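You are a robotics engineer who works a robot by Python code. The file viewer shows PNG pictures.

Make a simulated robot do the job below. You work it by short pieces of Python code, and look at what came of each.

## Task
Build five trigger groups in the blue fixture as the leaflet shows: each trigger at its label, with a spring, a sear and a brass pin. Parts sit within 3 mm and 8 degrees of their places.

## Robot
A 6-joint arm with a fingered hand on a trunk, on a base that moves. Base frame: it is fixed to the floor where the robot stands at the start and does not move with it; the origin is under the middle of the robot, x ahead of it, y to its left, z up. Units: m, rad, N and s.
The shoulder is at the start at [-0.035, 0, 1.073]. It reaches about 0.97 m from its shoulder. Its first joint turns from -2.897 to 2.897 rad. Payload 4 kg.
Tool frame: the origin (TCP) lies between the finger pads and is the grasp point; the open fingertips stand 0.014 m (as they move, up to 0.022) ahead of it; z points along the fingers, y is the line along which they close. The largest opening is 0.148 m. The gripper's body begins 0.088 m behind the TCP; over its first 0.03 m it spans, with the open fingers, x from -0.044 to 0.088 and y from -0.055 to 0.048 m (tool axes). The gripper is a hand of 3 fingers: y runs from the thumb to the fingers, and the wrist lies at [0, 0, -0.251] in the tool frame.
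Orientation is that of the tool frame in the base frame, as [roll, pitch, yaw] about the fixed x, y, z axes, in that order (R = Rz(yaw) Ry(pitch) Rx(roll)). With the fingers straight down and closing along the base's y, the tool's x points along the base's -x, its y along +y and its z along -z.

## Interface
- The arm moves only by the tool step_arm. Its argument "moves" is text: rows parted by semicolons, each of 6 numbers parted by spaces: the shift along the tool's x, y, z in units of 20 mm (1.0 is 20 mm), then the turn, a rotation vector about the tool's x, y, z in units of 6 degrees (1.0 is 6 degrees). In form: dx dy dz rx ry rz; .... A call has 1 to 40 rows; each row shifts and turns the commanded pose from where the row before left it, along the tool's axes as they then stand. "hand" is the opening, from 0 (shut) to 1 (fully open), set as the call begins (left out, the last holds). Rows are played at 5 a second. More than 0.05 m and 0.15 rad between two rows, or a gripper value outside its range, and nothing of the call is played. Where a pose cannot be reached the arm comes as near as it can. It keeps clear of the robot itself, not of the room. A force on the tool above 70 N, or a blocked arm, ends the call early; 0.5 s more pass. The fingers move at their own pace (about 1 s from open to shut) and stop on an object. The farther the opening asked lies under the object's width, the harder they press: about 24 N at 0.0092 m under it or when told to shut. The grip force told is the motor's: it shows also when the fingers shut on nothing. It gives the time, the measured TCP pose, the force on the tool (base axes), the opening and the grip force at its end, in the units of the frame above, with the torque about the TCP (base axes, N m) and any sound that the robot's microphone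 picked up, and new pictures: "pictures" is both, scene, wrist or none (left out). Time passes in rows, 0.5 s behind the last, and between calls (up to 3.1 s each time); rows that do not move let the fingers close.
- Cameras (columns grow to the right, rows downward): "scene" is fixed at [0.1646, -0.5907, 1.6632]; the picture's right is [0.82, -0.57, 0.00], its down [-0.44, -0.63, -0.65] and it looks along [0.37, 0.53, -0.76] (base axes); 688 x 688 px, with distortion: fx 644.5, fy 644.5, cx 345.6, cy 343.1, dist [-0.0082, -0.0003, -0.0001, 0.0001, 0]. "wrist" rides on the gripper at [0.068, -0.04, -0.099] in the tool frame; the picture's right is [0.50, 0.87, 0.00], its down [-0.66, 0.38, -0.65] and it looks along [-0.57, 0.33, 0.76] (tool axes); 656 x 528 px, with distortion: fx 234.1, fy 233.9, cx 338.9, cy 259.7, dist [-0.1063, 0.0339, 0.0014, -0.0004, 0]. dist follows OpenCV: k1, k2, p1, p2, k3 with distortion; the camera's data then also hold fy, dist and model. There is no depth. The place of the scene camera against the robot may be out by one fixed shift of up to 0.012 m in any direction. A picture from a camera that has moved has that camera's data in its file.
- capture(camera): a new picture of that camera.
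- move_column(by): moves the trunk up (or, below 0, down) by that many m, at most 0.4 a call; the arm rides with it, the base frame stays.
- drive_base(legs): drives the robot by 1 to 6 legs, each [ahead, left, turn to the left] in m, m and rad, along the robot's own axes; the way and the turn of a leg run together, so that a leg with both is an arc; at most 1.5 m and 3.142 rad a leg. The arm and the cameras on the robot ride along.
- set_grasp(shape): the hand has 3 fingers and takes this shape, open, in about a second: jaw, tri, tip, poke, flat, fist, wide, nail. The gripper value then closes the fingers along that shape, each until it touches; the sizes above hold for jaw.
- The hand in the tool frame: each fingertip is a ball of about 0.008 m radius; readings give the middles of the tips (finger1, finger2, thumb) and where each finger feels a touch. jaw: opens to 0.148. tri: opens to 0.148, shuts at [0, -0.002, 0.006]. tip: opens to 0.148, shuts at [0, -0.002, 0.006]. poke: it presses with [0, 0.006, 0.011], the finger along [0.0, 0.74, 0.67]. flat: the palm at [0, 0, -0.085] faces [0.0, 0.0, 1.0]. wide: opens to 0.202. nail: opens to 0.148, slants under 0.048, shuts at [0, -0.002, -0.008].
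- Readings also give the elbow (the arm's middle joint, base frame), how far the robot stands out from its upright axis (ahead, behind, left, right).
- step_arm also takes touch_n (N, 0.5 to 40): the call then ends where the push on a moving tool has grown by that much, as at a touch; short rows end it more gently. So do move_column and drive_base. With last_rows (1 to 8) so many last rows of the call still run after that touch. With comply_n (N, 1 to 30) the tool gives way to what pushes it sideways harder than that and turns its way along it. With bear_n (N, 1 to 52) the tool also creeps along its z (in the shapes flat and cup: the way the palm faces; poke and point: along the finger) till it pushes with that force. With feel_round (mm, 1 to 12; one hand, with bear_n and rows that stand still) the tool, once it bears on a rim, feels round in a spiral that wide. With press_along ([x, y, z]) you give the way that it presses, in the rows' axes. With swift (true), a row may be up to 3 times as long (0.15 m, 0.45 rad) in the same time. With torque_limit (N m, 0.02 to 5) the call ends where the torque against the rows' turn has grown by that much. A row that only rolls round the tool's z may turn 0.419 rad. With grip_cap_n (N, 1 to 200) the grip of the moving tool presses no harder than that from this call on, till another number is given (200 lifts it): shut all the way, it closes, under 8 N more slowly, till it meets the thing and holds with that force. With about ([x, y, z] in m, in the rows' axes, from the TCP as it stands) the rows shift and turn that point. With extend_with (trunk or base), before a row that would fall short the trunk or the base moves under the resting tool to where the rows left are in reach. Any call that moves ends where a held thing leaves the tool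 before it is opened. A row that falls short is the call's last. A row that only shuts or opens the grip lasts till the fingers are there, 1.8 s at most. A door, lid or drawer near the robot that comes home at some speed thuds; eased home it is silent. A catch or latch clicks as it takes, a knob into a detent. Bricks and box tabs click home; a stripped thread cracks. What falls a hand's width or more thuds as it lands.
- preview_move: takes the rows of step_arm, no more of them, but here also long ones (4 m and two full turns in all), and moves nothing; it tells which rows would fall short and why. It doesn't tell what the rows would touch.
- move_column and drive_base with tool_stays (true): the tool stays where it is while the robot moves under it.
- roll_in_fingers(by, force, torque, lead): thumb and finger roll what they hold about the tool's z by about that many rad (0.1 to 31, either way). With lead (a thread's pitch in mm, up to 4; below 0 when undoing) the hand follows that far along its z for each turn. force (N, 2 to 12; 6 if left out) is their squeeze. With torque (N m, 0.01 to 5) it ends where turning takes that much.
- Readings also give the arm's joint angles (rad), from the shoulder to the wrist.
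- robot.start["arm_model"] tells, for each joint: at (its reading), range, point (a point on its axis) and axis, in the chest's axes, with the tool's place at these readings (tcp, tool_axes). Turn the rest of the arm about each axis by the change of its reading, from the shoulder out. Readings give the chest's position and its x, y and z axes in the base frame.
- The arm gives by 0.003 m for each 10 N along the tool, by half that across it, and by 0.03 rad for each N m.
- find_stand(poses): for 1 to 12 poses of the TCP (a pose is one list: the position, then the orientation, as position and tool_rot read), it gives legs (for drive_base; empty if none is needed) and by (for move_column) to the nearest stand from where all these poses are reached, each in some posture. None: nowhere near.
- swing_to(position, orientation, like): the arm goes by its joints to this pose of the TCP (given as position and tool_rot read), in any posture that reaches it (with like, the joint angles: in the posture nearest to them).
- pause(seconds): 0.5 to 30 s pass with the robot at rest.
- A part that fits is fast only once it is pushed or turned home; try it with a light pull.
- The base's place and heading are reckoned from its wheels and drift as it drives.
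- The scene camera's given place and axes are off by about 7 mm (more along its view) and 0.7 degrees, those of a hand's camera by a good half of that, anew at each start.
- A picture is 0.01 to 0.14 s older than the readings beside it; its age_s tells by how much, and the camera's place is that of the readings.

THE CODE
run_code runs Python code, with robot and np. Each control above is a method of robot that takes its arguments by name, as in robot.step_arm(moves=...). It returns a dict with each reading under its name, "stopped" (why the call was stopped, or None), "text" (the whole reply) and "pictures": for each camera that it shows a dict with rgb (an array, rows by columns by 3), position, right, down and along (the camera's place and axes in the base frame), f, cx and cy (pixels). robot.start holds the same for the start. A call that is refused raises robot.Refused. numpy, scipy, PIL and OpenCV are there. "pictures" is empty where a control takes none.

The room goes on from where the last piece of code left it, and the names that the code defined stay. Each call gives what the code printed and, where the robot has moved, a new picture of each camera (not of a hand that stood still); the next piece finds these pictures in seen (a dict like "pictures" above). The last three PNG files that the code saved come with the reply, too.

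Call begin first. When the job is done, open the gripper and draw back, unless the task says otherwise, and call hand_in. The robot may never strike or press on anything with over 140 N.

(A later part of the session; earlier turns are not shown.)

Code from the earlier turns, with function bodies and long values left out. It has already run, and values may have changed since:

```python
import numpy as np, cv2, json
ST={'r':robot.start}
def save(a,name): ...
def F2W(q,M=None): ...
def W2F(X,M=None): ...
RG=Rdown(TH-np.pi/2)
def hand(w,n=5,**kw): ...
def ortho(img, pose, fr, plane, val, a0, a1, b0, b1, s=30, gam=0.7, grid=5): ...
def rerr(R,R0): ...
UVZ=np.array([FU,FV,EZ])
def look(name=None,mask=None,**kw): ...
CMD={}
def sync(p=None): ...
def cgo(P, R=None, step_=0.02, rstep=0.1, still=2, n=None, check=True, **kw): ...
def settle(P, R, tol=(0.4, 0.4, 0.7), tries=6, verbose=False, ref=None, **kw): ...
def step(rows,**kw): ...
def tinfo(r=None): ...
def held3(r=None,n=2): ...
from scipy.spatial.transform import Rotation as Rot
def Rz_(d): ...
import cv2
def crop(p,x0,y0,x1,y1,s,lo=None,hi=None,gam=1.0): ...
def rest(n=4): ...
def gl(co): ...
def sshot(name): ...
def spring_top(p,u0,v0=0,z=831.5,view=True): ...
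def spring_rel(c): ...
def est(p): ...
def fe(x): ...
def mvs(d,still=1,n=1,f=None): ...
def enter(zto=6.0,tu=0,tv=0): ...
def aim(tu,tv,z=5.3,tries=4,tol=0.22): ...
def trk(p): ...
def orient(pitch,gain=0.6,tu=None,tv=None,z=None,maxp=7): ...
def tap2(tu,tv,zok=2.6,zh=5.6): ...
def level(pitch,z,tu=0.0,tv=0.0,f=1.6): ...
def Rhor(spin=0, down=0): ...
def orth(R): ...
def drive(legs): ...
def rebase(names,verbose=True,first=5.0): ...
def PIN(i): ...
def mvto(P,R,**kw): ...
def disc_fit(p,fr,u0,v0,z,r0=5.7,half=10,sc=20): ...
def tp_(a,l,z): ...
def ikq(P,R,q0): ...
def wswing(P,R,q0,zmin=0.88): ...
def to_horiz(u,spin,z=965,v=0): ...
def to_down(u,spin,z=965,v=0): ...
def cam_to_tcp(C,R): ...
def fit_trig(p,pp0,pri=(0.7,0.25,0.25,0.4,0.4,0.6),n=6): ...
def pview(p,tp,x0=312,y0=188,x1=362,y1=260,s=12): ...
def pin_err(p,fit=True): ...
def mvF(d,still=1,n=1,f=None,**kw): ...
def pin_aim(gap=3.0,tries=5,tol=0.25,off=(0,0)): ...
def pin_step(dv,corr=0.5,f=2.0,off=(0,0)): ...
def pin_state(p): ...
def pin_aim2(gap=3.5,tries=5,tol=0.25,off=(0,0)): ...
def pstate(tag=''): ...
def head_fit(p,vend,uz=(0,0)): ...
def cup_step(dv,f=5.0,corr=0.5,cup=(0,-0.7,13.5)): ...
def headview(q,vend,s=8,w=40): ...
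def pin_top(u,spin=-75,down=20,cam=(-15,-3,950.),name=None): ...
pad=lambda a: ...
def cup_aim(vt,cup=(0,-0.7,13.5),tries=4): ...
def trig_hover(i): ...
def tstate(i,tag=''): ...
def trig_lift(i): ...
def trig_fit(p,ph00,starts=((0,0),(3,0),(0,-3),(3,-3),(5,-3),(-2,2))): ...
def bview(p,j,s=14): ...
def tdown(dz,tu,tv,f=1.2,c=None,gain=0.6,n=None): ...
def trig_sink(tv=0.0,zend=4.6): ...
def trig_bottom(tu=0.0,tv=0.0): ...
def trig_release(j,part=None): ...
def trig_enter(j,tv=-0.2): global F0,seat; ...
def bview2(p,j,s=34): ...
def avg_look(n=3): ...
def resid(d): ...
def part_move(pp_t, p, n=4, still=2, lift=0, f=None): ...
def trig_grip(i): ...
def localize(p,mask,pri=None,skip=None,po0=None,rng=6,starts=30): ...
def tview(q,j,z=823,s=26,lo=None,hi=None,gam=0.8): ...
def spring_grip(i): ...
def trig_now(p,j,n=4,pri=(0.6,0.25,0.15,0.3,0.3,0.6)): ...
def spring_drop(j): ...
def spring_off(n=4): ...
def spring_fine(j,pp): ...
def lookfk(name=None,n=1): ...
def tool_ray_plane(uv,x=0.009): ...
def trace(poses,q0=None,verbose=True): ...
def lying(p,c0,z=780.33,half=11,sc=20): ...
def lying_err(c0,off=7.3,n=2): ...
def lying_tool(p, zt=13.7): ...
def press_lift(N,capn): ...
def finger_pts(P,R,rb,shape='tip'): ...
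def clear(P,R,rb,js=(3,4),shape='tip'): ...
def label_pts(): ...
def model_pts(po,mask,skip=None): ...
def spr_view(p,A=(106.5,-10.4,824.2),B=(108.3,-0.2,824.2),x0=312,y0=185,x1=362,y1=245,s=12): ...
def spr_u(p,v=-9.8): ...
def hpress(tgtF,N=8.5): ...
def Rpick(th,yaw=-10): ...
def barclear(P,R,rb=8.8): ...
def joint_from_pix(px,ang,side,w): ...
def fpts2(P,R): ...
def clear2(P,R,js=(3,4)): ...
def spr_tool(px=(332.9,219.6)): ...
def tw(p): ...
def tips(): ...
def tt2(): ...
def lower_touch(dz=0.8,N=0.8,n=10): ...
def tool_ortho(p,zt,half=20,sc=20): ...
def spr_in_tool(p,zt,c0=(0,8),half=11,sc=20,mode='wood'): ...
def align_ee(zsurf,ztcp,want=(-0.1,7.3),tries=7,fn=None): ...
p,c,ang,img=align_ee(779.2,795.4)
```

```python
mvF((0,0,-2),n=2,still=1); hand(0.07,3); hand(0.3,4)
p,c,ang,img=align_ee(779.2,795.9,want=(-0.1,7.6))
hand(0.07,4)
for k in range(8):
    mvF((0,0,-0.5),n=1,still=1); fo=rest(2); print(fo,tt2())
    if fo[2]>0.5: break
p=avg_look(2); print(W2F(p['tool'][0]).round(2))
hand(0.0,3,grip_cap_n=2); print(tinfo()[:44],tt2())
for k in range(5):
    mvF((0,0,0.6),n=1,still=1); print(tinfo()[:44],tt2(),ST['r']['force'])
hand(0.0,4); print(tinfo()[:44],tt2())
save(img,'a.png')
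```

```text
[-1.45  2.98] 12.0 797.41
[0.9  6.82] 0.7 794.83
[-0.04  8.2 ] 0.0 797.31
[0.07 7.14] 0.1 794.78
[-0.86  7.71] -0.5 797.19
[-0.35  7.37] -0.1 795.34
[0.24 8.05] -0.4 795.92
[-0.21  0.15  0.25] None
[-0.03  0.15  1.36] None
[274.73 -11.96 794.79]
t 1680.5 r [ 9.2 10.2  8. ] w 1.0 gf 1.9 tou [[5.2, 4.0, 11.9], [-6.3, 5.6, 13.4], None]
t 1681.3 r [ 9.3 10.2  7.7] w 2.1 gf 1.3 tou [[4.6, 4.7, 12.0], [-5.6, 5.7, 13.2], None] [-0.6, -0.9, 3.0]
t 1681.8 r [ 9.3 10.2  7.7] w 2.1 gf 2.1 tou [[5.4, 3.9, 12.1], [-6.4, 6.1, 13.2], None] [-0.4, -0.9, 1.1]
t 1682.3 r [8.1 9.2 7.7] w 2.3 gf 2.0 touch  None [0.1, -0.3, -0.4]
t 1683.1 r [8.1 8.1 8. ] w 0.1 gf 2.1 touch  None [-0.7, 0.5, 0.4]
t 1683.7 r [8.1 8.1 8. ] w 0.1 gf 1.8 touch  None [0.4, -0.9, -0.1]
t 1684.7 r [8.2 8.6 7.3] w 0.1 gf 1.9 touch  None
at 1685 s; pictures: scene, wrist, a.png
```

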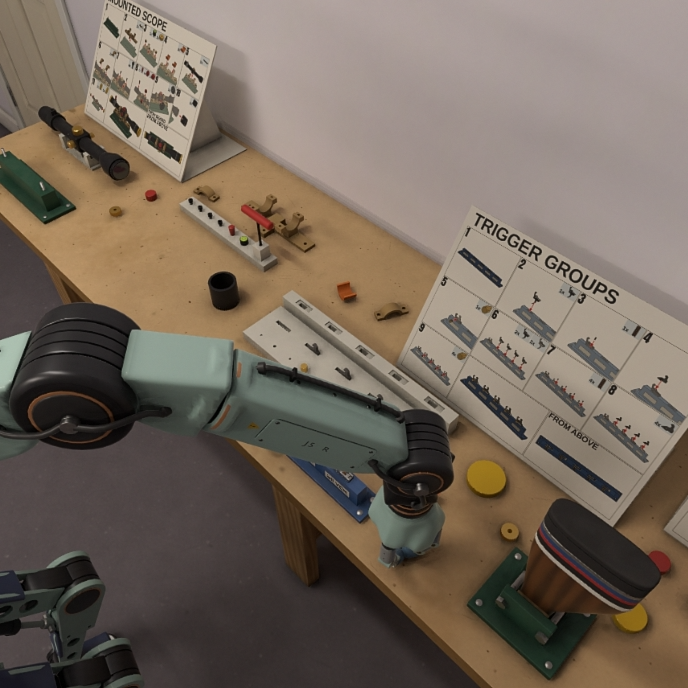

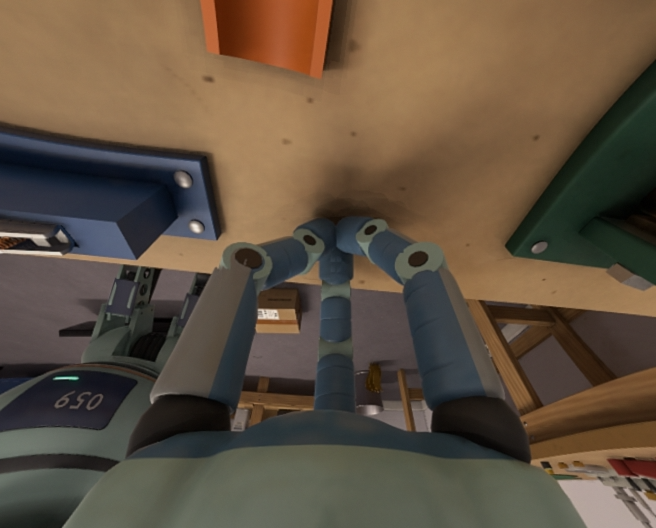

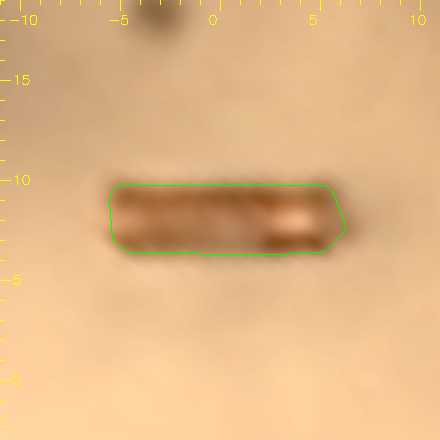

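```python
hand(0.3,4); mvF((0,0,3),n=2,still=1)
Rv0=CMD['R'].copy(); Rt=Rv0@Rot.from_rotvec([np.radians(12),0,0]).as_matrix(); print('down in tool',(Rt.T@[0,0,-1]).round(3))
cgo(CMD['P']+[0,0,0.004],Rt,still=3)
def spr_world(p,zs,c0,half=12,sc=20):
    # level frame under the tool: x along the tool's x, y horizontal toward the fingers
    P,R=p['tool']; ex=R[:,0]*[1,1,0]; ex/=np.linalg.norm(ex); ey=np.cross([0,0,-1.],ex); L=np.c_[ex,ey,[0,0,-1.]]
    q=dict(p); q['tool']=(P,L); return spr_in_tool(q,zs,c0,half,sc)
p=lookfk(n=3); zfk=W2F(p['tool'][0])[2]; pv=avg_look(2); print(zfk,W2F(pv['tool'][0]).round(2),pv['q']['inl'])
c,ang,img=spr_world(p,zfk-780.33,(0,3)); print(c.round(2),round(ang,1)); save(img,'a.png')
```

```text
down in tool [0.    0.208 0.978]
804.9016338682968 [275.11 -12.09 805.41] 0.76
[-0.49  1.77] -2.0
at 1689 s; pictures: scene, wrist, a.png
```

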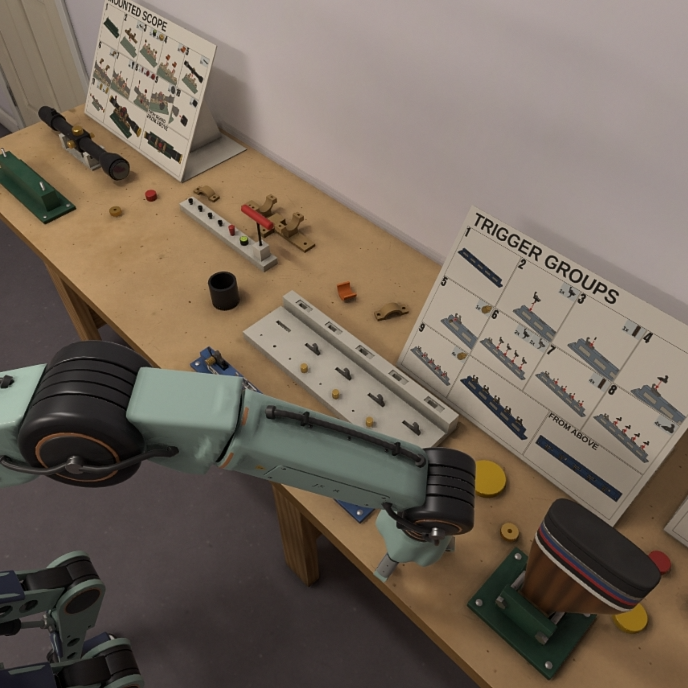

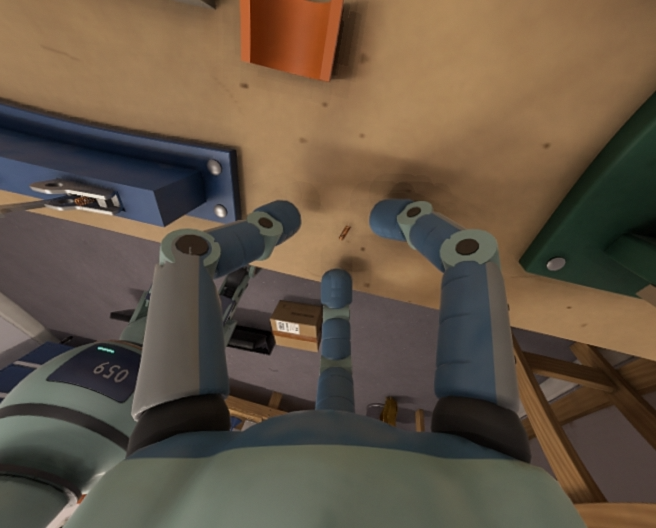

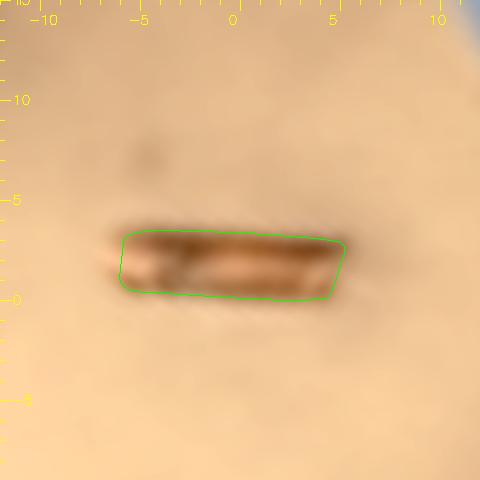

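```python
def align2(zs,ztcp,want,tries=8,fn=None,lk=None):
    for k in range(tries):
        p=(lk or (lambda: lookfk(n=2)))(); z=W2F(p['tool'][0])[2]; c,ang,img=(fn or spr_world)(p,z-zs,(0,4)); e=c-np.array(want); print(c.round(2),round(ang,1),round(z,2))
        if np.abs(e).max()<0.5 and abs(ang)<4 and abs(z-ztcp)<1.0: break
        R=p['tool'][1]; ex=R[:,0]*[1,1,0]; ex/=np.linalg.norm(ex); ey=np.cross([0,0,-1.],ex); g=np.where(np.abs(e)>1.2,0.9,0.6)*e
        d=UVZ@(ex*g[0]+ey*g[1]); d[2]=(ztcp-z)*(0.9 if abs(ztcp-z)>2 else 0.4)
        if abs(ang)>=4:
            Q=Rz_(-ang); w=(ex*want[0]+ey*want[1])/1000; cgo(CMD['P']+w-Q@w+d@UVZ/1000,Q@CMD['R'],still=2)
        else: mvF(d,n=2 if np.linalg.norm(d)>3 else 1,still=2)
    return p,c,ang,img
p,c,ang,img=align2(780.33,799.5,(0,5.9))
hand(0.075,4)
for k in range(10):
    mvF((0,0,-0.7),n=1,still=1); fo=rest(2); print(fo,tt2(),W2F(lookfk()['tool'][0]).round(2))
    if fo[2]>0.5: break
hand(0.0,3,grip_cap_n=3); print(tinfo()[:44],tt2()); hand(0.0,2); print(tinfo()[:44],tt2(),ST['r']['force'])
for k in range(4):
    mvF((0,0,0.9),n=1,still=1); print(tinfo()[:44],tt2(),ST['r']['force'])
hand(0.0,4,grip_cap_n=2); print(tinfo()[:44],tt2())
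```

```text
[-0.45  1.76] -2.1 804.9
[-0.26  4.91] -2.8 798.72
[0.71 6.74] -2.0 799.12
[0.37 5.05] -2.4 798.44
[0.55 5.1 ] -2.4 798.25
[-1.51  6.17] -2.4 800.76
[-0.69  5.17] -2.1 800.27
[0.99 6.71] -3.4 798.63
[-0.25 -0.17 -0.05] None [270.49 -11.27 799.22]
[ 0.1  -0.05  0.06] None [270.49 -11.27 799.12]
[-0.26 -0.15  0.39] None [270.21 -10.31 797.95]
[-0.22 -0.28 -0.23] None [270.31 -11.35 797.52]
[ 0.01  0.13 -0.18] None [270.31 -11.35 797.52]
[ 0.17 -0.2   0.81] [[7.3, 9.5, 16.0], None, None] [269.45 -12.22 795.79]
t 1705.1 r [7.5 8.2 6.9] w 0.0 gf 3.1 touch  None
t 1705.6 r [7.5 8.2 6.9] w 0.0 gf 2.7 touch  None [-0.1, -0.4, 2.2]
t 1706.1 r [7.5 8.2 6.9] w 0.0 gf 3.8 touch  None [0.3, -0.6, -0.4]
t 1706.7 r [7.5 8.2 6.9] w 0.0 gf 3.4 touch  None [-0.2, 0.2, 0.2]
t 1707.2 r [7.5 8.2 6.9] w 0.0 gf 2.6 touch  None [0.1, 0.6, -0.4]
t 1707.7 r [7.5 8.2 6.9] w 0.0 gf 3.1 touch  None [0.2, -0.8, 0.4]
t 1708.6 r [7.5 8.2 6.9] w 0.0 gf 1.4 touch  None
at 1709 s; pictures: scene, wrist
```

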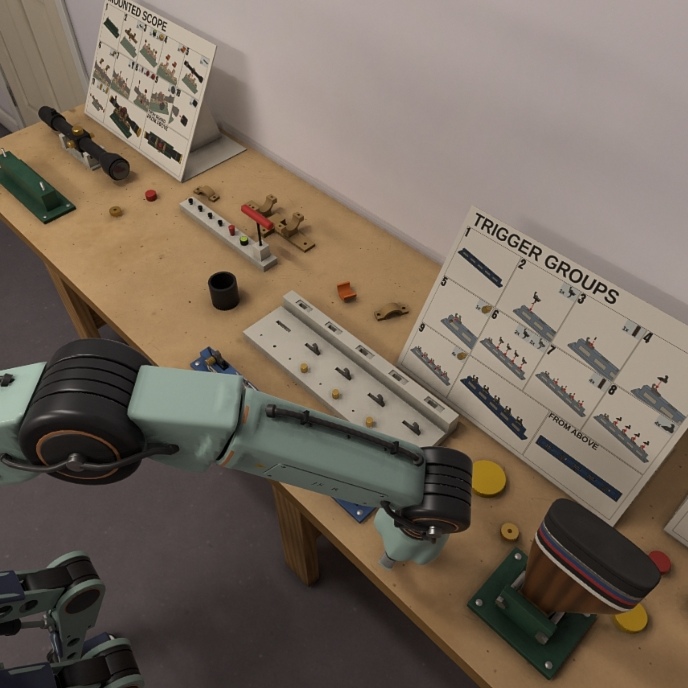

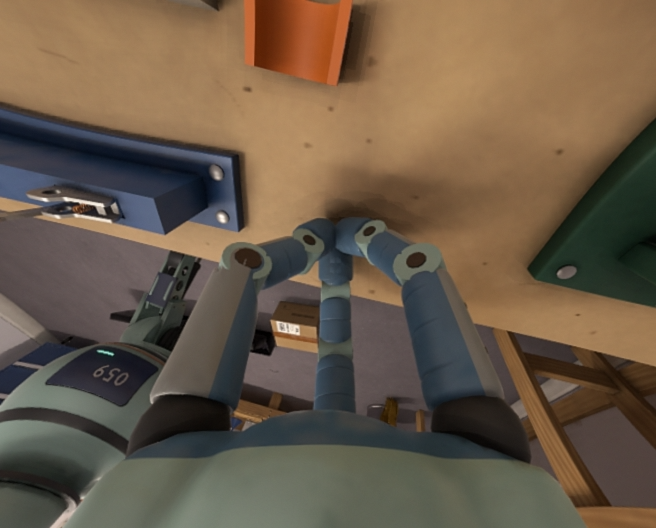

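```python
import linecache,re
hand(0.1,3); mvF((0,0,8),n=2,still=0)
cgo(F2W((275,-10,868)),Rv0,step_=0.012,still=0)
r=robot.set_grasp(shape='nail'); ST['r']=r; hand(0.25,5); print(tips().tolist())
cgo(F2W((272,-12,800)),Rv0,step_=0.01,still=3)
p=lookfk(n=3); z=W2F(p['tool'][0])[2]; print(W2F(p['tool'][0]).round(2),W2F(avg_look(2)['tool'][0]).round(2))
c,ang,img=spr_world(p,z-780.33,(0,3),half=14); print(c.round(2),round(ang,1)); save(img,'a.png')
save(crop(p,240,170,430,310,6,gam=0.8),'b.png')
```

```text
[[23.1, 13.5, -8.1], [-23.2, 13.4, -8.2], [-0.4, -27.0, -8.3]]
[271.55 -12.64 801.98] [273.74 -12.97 802.22]
[-0.33  4.64] -4.4
at 1719 s; pictures: scene, wrist, a.png, b.png
```

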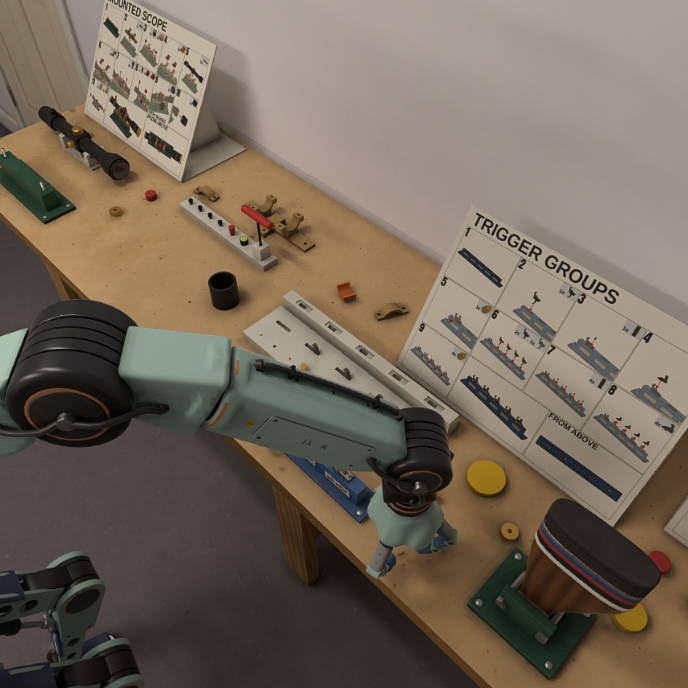

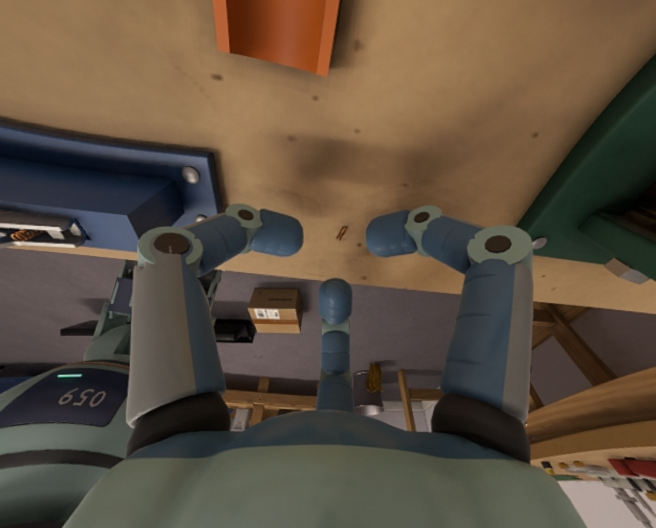

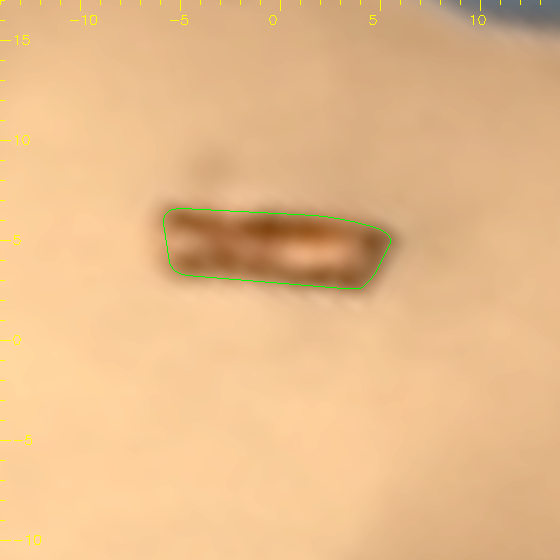

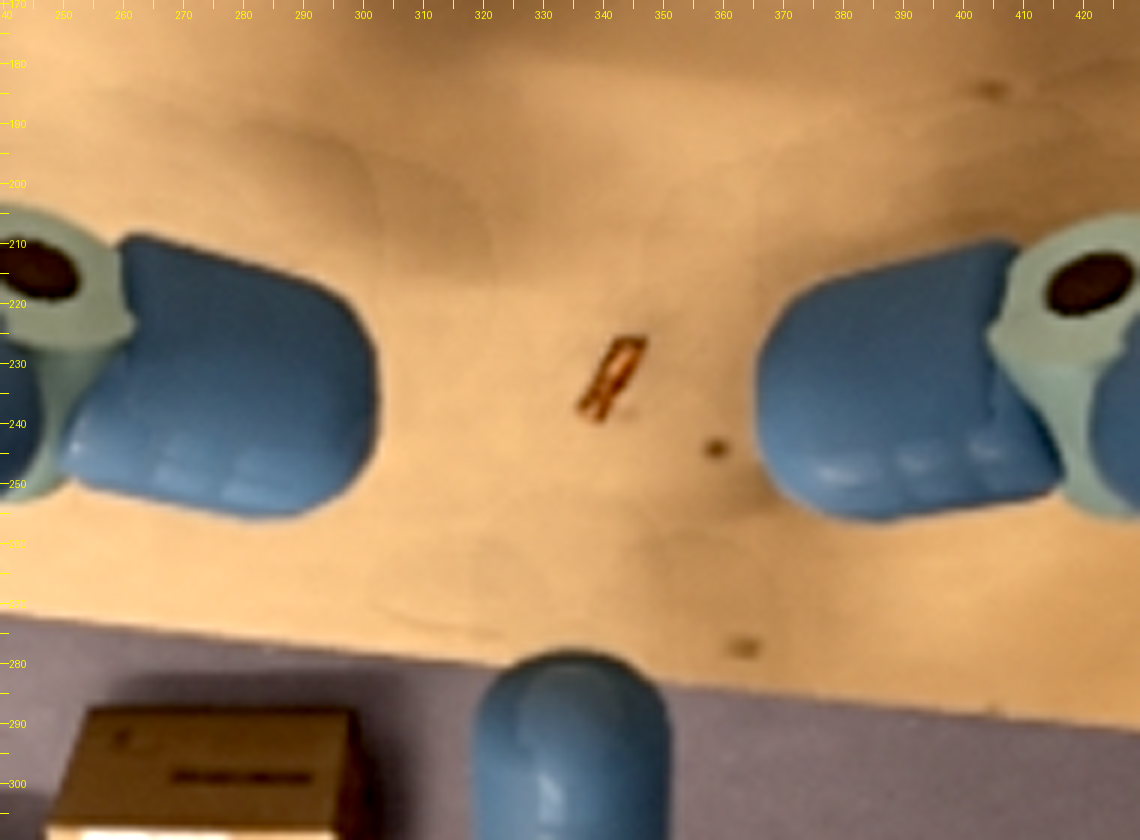

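```python
hand(0.16,3)
def spr_w0(p,zs,c0): return spr_world(p,zs,(0,0),half=9)
p,c,ang,img=align2(780.33,790,(0,-1.2),tries=2)
p,c,ang,img=align2(780.33,783.5,(0,-1.2),tries=5,fn=spr_w0)
hand(0.11,3)
for k in range(10):
    mvF((0,0,-0.8),n=1,still=1); fo=rest(2); print(fo,tt2(),W2F(lookfk()['tool'][0]).round(2))
    if fo[2]>2.3: break
T_=[]
for k in range(4): hand(0.11,1); T_.append(tt2())
print(T_,tips().tolist())
p=lookfk(n=2); save(crop(p,290,215,380,300,10,gam=0.8),'a.png')
```

```text
[-0.25  4.62] -4.1 801.99
[ 1.67 -0.85] -0.6 788.05
[-0.62 -1.53] -0.6 789.05
[-0.07 -1.7 ] -2.7 783.54
[-0.17 -1.77] -1.3 783.73
[-1.71  0.51] 1.0 785.96
[ 1.58 -1.49] -0.9 782.56
[ 0.3  -0.2  -0.42] None [277.88 -15.15 781.21]
[-0.3  -0.22 -0.28] None [279.13 -15.21 781.05]
[-0.2   0.19  0.13] None [278.52 -14.22 780.01]
[0.28 0.12 1.17] None [278.38 -14.7  779.32]
[0.13 0.26 0.49] [[13.3, 7.9, 0.3], None, None] [278.39 -14.75 779.49]
[0.39 0.35 2.24] [[14.1, 8.4, -1.5], [-13.5, 7.8, -1.1], [0.4, -16.1, -0.9]] [278.32 -14.74 779.1 ]
[0.21 0.19 5.22] [[13.3, 7.7, 0.1], [-13.7, 8.0, 0.3], [-0.9, -14.8, 0.3]] [278.64 -14.78 779.22]
[[[12.6, 7.7, 0.5], [-15.0, 7.6, 0.2], [0.1, -15.6, 0.5]], [[12.8, 7.5, -0.4], [-14.1, 7.9, -0.1], [0.6, -16.2, 0.0]], [[13.5, 7.6, -0.4], [-14.7, 7.4, 0.4], [0.1, -15.2, 0.3]], [[13.4, 8.5, -0.1], [-14.3, 7.7, -0.6], [0.4, -16.4, 0.0]]] [[13.1, 8.3, -7.9], [-14.3, 8.0, -8.2], [0.5, -15.6, -8.0]]
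at 1738 s; pictures: scene, wrist, a.png
```

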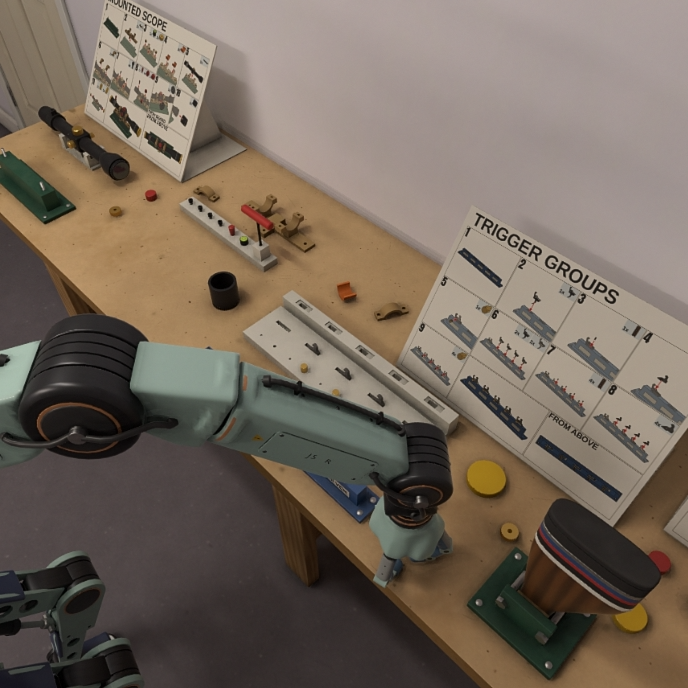

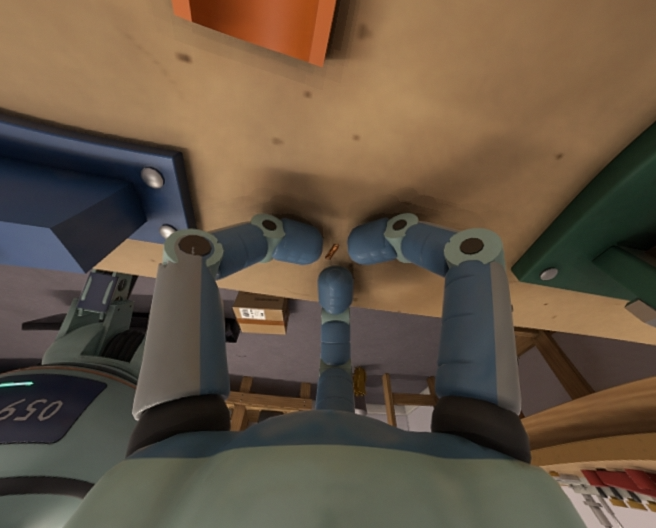

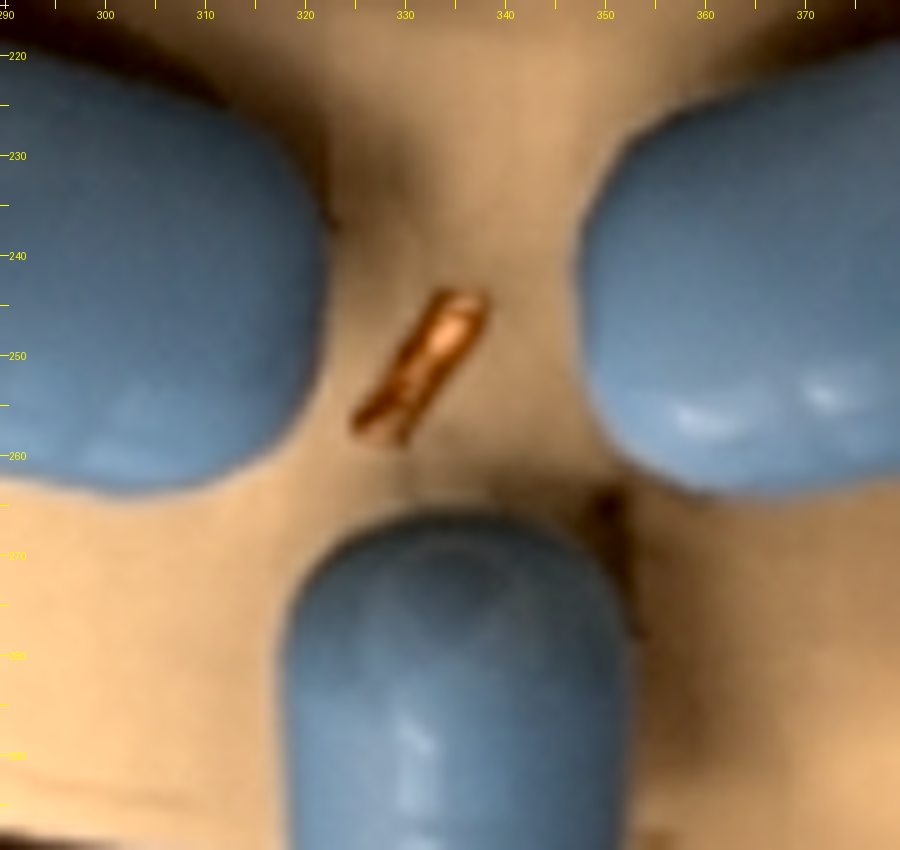

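```python
ims=[]
r=step([[0]*6]*6,hand=0.0,grip_cap_n=5,bear_n=3); print(r['stopped'],tinfo()[:44],tt2(),tips().tolist(),r.get('mean force'))
p=lookfk(n=2); CMD['P']=p['tool'][0].copy(); print(W2F(p['tool'][0]).round(2)); ims.append(crop(p,310,230,360,285,8,gam=0.8))
mvF((0,0,4),n=2,still=2); print(tinfo()[:44],tt2(),tips().tolist()); p=lookfk(n=2); ims.append(crop(p,310,230,360,285,8,gam=0.8))
hand(0.0,6); print(tinfo()[:44],tt2(),tips().tolist()); p=lookfk(n=2); ims.append(crop(p,310,230,360,285,8,gam=0.8))
save(np.hstack(ims),'a.png')
```

```text
None t 1739.7 r [9.5 9.2 9.1] w 2.7 gf 5.2 touch  [[5.3, -0.9, -2.8], [-4.6, 0.8, -1.4], [-0.1, -3.0, -3.2]] [[7.8, 5.4, -7.2], [-8.0, 4.5, -8.5], [0.3, -9.1, -9.2]] [0.01, 0.02, 3.22]
[278.36 -15.09 779.03]
t 1740.6 r [9.5 9.2 9.1] w 2.8 gf 4.9 touch  [[4.8, -1.0, -2.8], [-5.5, -1.2, -3.3], [-0.5, -3.2, -2.9]] [[7.8, 5.4, -7.2], [-8.0, 4.5, -8.5], [0.3, -9.1, -9.2]]
t 1741.9 r [9.5 9.2 9.1] w 2.8 gf 4.7 touch  [[6.2, -1.1, -3.1], [-6.1, -0.7, -3.1], [0.6, -2.9, -3.3]] [[7.8, 5.4, -7.2], [-8.0, 4.5, -8.5], [0.3, -9.1, -9.2]]
at 1742 s; pictures: scene, wrist, a.png
```

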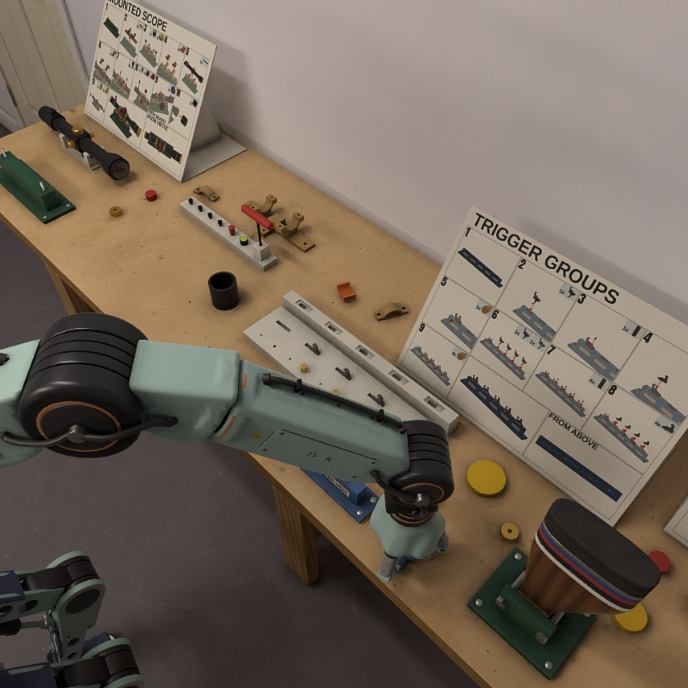

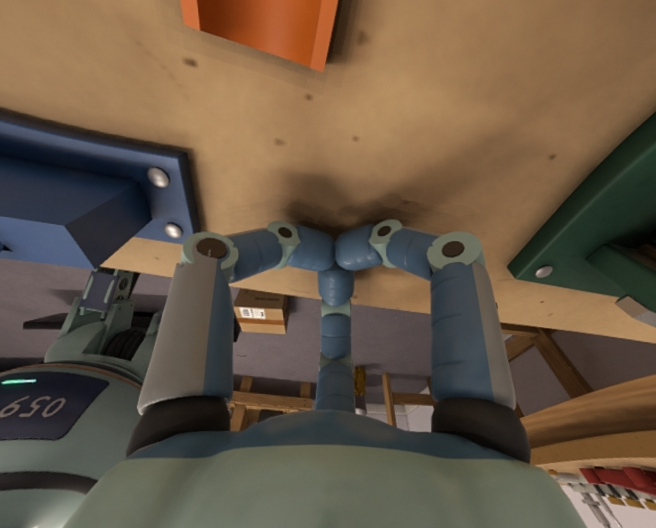

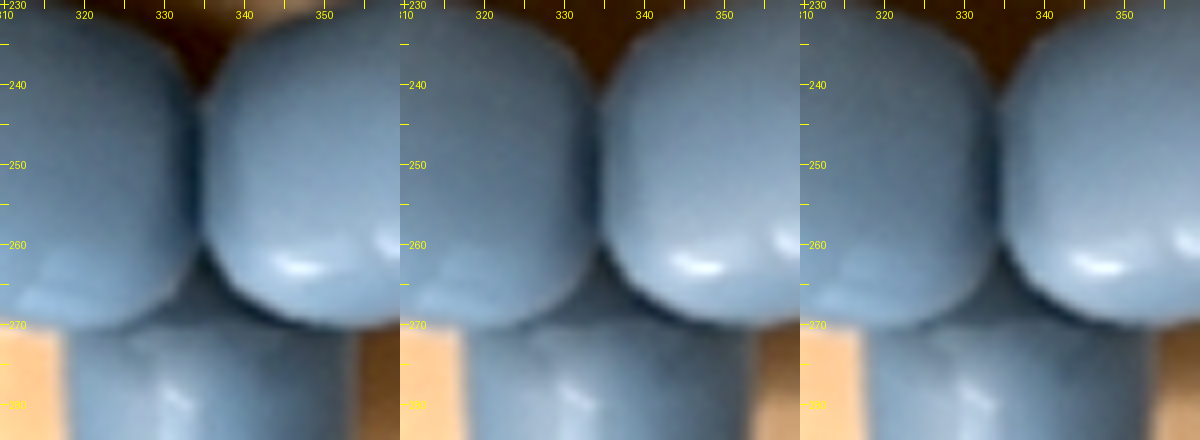

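```python
ims=[]
def put_test():
    for k in range(10):
        mvF((0,0,-0.8),n=1,still=1); fo=rest(2)
        if fo[2]>0.5: break
    print('  touch',fo,tt2())
    hand(0.045,3); hand(0.12,3); p=lookfk(n=3); z=W2F(p['tool'][0])[2]
    c,ang,img=spr_world(p,-1.6,(0,-1),half=9); print('  lands',c.round(2),round(ang,1),round(z,2),rest(2)); ims.append(img)
put_test()
r=step([[0]*6]*6,hand=0.0,grip_cap_n=5,bear_n=3); print(tinfo()[:44],tt2()); p=lookfk(); CMD['P']=p['tool'][0].copy()
mvF((0,0,3),n=2,still=1); hand(0.0,3,grip_cap_n=2.5); print(tinfo()[:44],tt2())
put_test()
save(np.hstack(ims),'a.png')
```

```text
touch [0.23 0.03 0.52] [[5.2, -1.3, -1.3], [-5.5, -1.3, -1.3], [0.2, -3.6, -3.2]]
  lands [ 1.07 -2.87] 0.4 780.14 [-0.17  0.32  0.  ]
t 1750.8 r [8.6 8.9 8.1] w 1.9 gf 5.1 touch  [[5.0, 0.0, -2.3], [-4.9, -0.3, -2.5], [-0.4, -2.5, -2.8]]
t 1752.7 r [8.6 7.1 9. ] w 0.9 gf 3.2 touch  [[5.3, 0.0, -2.5], [-4.7, -0.7, -2.6], [1.1, -2.7, -2.6]]
  touch [0.05 0.08 1.78] [[5.0, -0.4, -1.5], [-5.0, -1.3, -1.8], [-1.3, -2.5, -2.5]]
  lands [ 1.12 -3.74] -5.6 778.24 [0.1  0.06 0.33]
at 1760 s; pictures: scene, wrist, a.png
```

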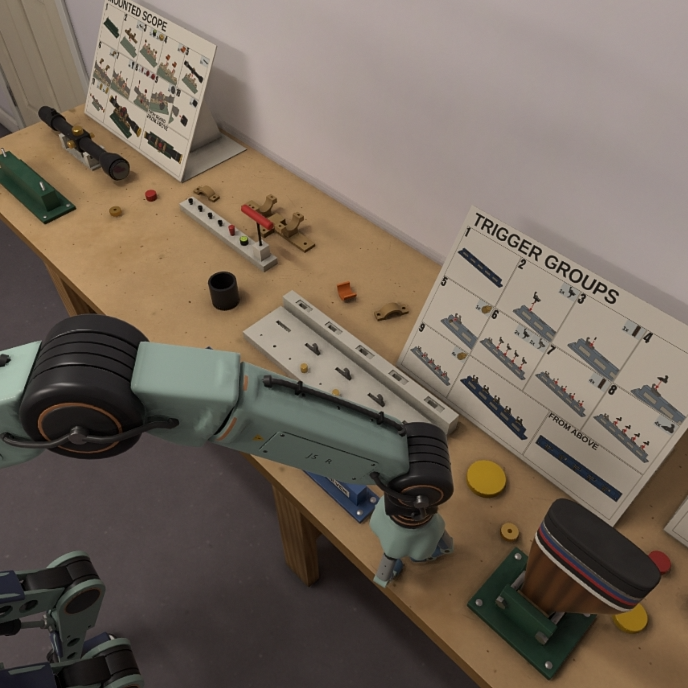

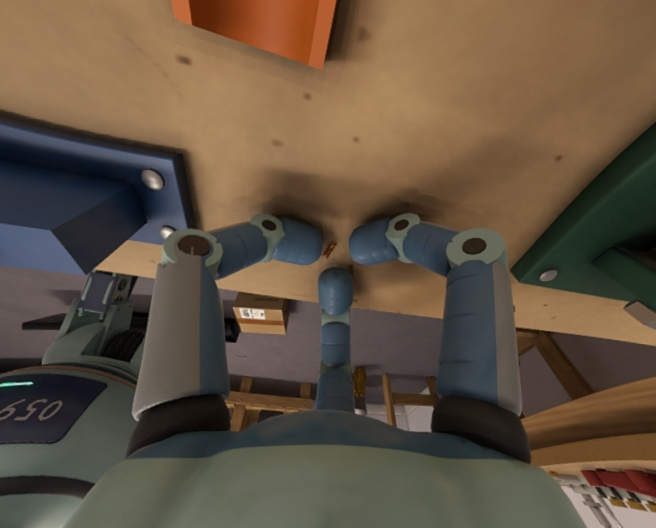

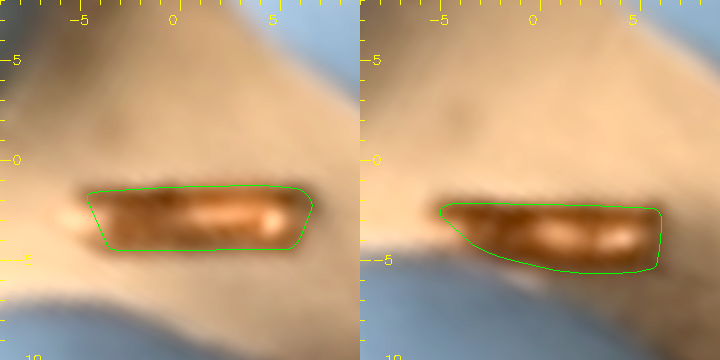

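```python
r=step([[0]*6]*6,hand=0.0,grip_cap_n=5,bear_n=3); print(tinfo()[:44],tt2()); p=lookfk(); CMD['P']=p['tool'][0].copy()
mvF((0,0,4),n=2,still=2); print(tinfo()[:44],tt2()); assert held3(n=3)
RD=Rz_(-45)@RG
cgo(F2W((278,-12,800)),step_=0.005,still=0)
cgo(F2W((265,-6,845)),RD,step_=0.01,rstep=0.12,still=0); print(tinfo()[:44],tt2()); assert held3(n=3)
cgo(F2W((186,-5,842)),RD,step_=0.012,still=3); print(tinfo()[:44],tt2())
p=avg_look(3); print(W2F(p['tool'][0]).round(2),rerr(p['tool'][1],RD),p['q']['inl'])
```

```text
t 1761.9 r [9.4 8.9 9.5] w 3.5 gf 4.8 touch  [[4.9, -0.6, -2.2], [-5.6, 0.9, -2.2], [1.0, -3.6, -3.1]]
t 1762.8 r [8.7 9.7 9.5] w 2.9 gf 3.4 touch  [[5.4, -0.4, -3.5], [-4.2, -0.4, -1.7], [1.2, -3.2, -2.9]]
t 1766.3 r [8.7 7.8 9.5] w 2.8 gf 3.4 touch  [[5.0, -2.1, -2.1], [-5.0, -0.6, -1.3], [1.2, -3.8, -3.0]]
t 1768.4 r [8.7 9.6 8.9] w 2.7 gf 3.9 touch  [[5.1, -1.6, -2.7], [-3.9, -0.3, -2.1], [1.6, -4.4, -3.3]]
[185.43  -8.23 840.79] [ 4.9 -0.5 -4.4] 0.88
at 1768 s; pictures: scene, wrist
```

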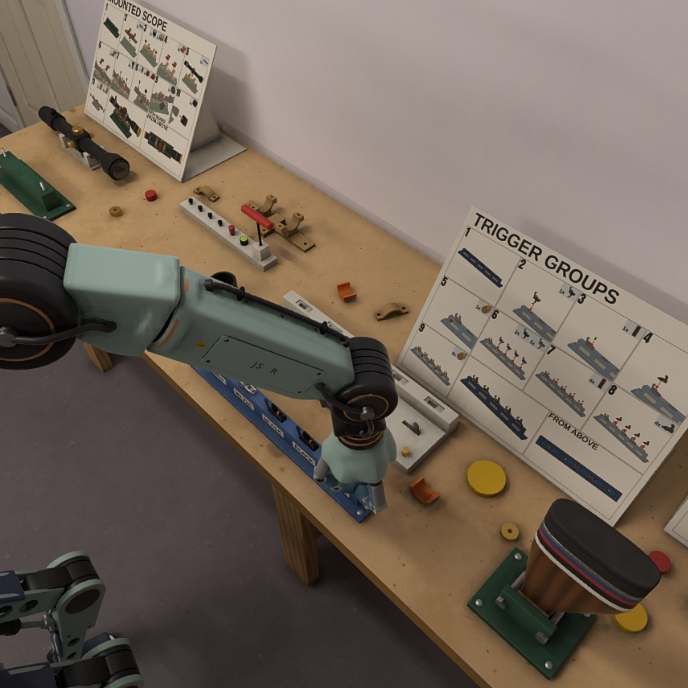

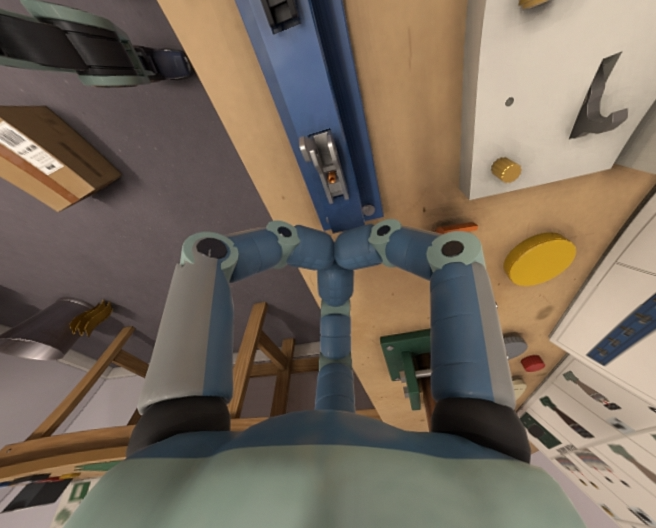

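```python
cgo(F2W((198,-8,840)),RD,step_=0.006,still=3); p=avg_look(3); print(W2F(p['tool'][0]).round(2),p['q']['inl'],tinfo()[:44],tt2())
a=ortho(p['rgb'],p['pose'],F2W,'z',822.46,150,200,-22,22,20,0.6); save(a,'a.png')
```

```text
[196.73 -11.18 839.88] 0.82 t 1769.7 r [8.7 9.6 8.9] w 2.7 gf 3.0 touch  [[5.2, -1.9, -1.7], [-4.1, 0.1, -2.1], [1.9, -4.0, -2.9]]
at 1770 s; pictures: scene, wrist, a.png
```

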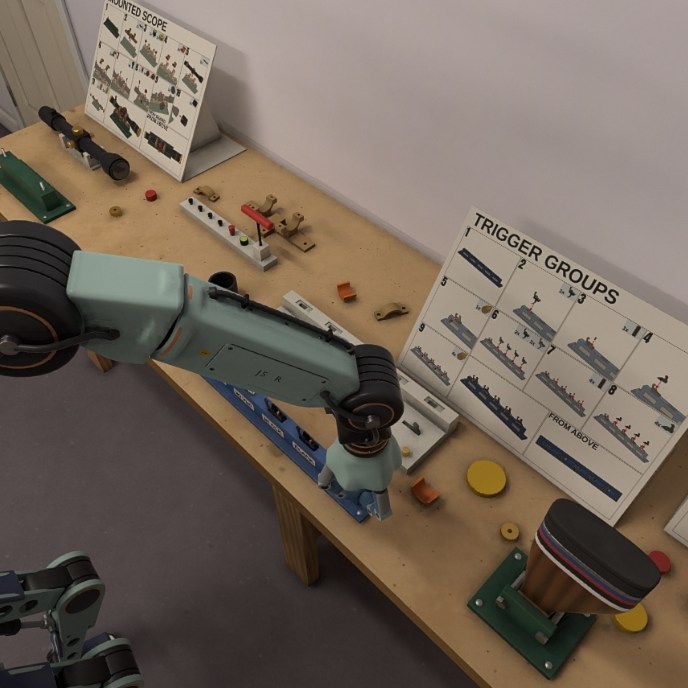

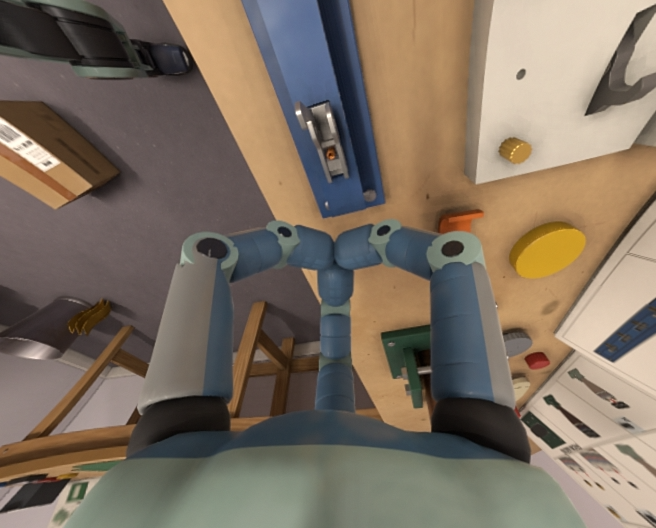

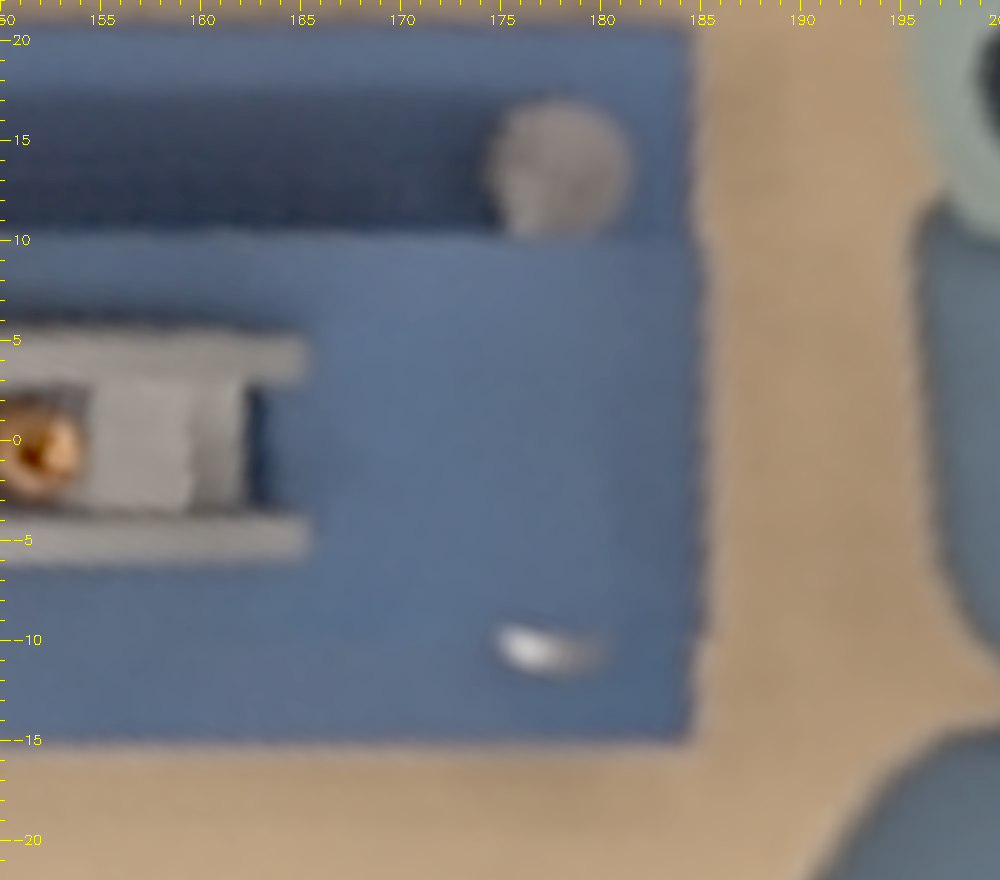

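```python
sync(p); CMD['R']=RD.copy()
cgo(F2W((180.5,-2,832)),RD,step_=0.006,still=0)
p,e=settle(F2W((180.5,-2,825.3)),RD,tol=(0.8,0.8,1.2),step_=0.004,tries=2); print(e.round(2),tinfo()[:44],tt2())
for k in range(7):
    mvF((0,0,-0.9),n=1,still=1); fo=rest(2); print(fo,tt2())
    if fo[2]>0.5: break
p=look(); print(W2F(p['tool'][0]).round(2))
hand(0.045,3); hand(0.13,3); p=avg_look(3); print(W2F(p['tool'][0]).round(2),rest(2))
a=ortho(p['rgb'],p['pose'],F2W,'z',824.2,165,195,-18,12,28,0.6); save(a,'a.png')
```

```text
[-0.14  0.48 -0.79] t 1771.8 r [8.7 9.6 8.9] w 2.7 gf 3.4 touch  [[5.6, -2.3, -1.1], [-4.0, -0.1, -2.0], [1.8, -4.6, -2.8]]
[ 0.17 -0.46 -0.08] [[5.6, -2.2, -2.3], [-3.7, 0.2, -2.0], [2.5, -3.8, -3.5]]
[ 0.11 -0.11  1.76] [[6.2, -1.1, -1.7], [-3.5, 0.4, -2.0], [0.8, -4.0, -3.3]]
[180.41  -1.57 823.05]
t 1777.1 p [0.4275, -0.2402, 0.822] rot [3.137, -0.002, 0.956] F [1.52, 1.0, 0.22] T [0.0, 0.03, 0.03] w 0.0189 gf 0.0 stop stopped in row 2: the held thing left the tool; the commanded pose is now the measured one {'touch': [None, None, [-0.0004, -0.0124, -0.0011]], 'stopped in row 2': 'the held thing left the tool; the commanded pose is now the measured one'}
Traceback (most recent call last):
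  File "code329", line 8, in <module>
    hand(0.045,3); hand(0.13,3); p=avg_look(3); print(W2F(p['tool'][0]).round(2),rest(2))
                                                                                 ~~~~^^^
  File "code120", line 4, in rest
    cgo(CMD['P'],CMD['R'],still=n,n=1)
    ~~~^^^^^^^^^^^^^^^^^^^^^^^^^^^^^^^
  File "code31", line 16, in cgo
    if check: show(r);raise Short()
                      ^^^^^^^^^^^^^
Short
at 1777 s; pictures: scene, wrist
```

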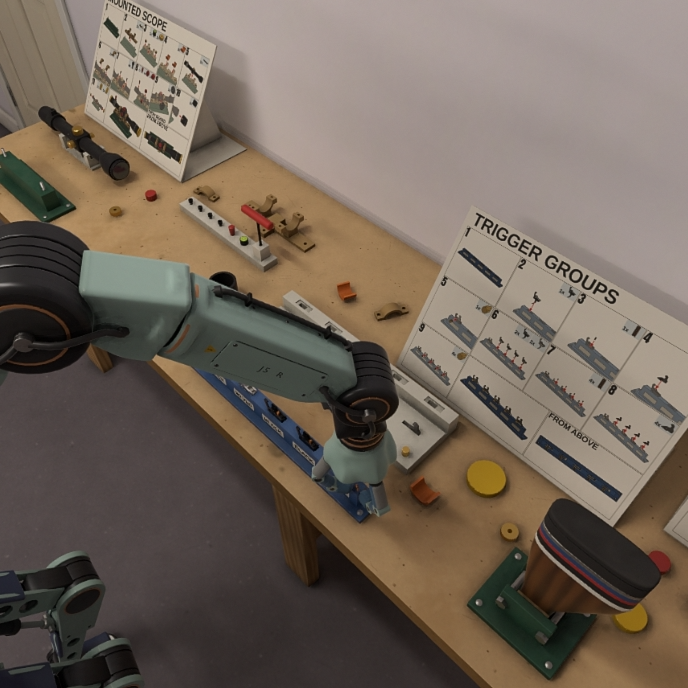

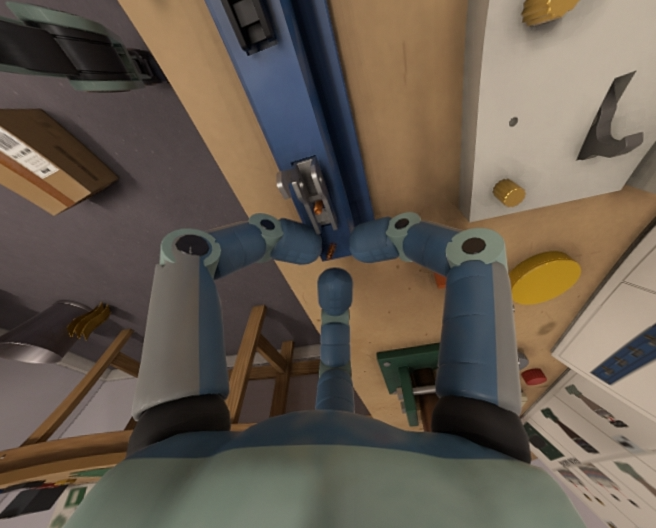

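```python
p=sync(); CMD['R']=RD.copy(); mvF((-0.5,-0.5,3),n=2,still=2); hand(0.2,3); p=avg_look(3); print(W2F(p['tool'][0]).round(2),tt2(),p['q']['inl'])
def lying_blue(p,c0,half=11,sc=20,z=824.18):
    a=ortho(p['rgb'],p['pose'],F2W,'z',z,c0[0]-half,c0[0]+half,c0[1]-half,c0[1]+half,sc,1.0); f=cv2.GaussianBlur(a.astype(np.float32),(0,0),3)
    y=(f[...,0]-f[...,2])/(f[...,0]+f[...,2]+10); 
    X,Yy=np.meshgrid(c0[0]-half+np.arange(a.shape[1])/sc,c0[1]+half-np.arange(a.shape[0])/sc)
    m=((y>0.06)&(X<183.5)&(Yy>-14)).astype(np.uint8); m[:30]=0; m[:,:40]=0
    n,lab,st,ce=cv2.connectedComponentsWithStats(m); k=1+np.argmax(st[1:,4]); pts=np.argwhere(lab==k)[:,::-1].astype(np.float32)
    hull=cv2.convexHull(pts); M=cv2.moments(hull); c=np.array([M['m10'],M['m01']])/M['m00']; ang=-0.5*np.arctan2(2*M['mu11'],M['mu20']-M['mu02'])
    img=(np.clip(a/np.percentile(a,98),0,1)**0.6*255).astype(np.uint8).copy(); cv2.polylines(img,[hull.astype(np.int32)],True,(0,255,0),1)
    return np.array([c0[0]-half+c[0]/sc,c0[1]+half-c[1]/sc]),np.degrees(ang)%180,img
c,ang,img=lying_blue(p,(178,-3),half=13,sc=28); print(c.round(2),round(ang,1)); save(img,'a.png')
```

```text
[179.82  -1.12 824.77] None 0.88
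[178.47 -11.63] 4.6
at 1779 s; pictures: scene, wrist, a.png
```

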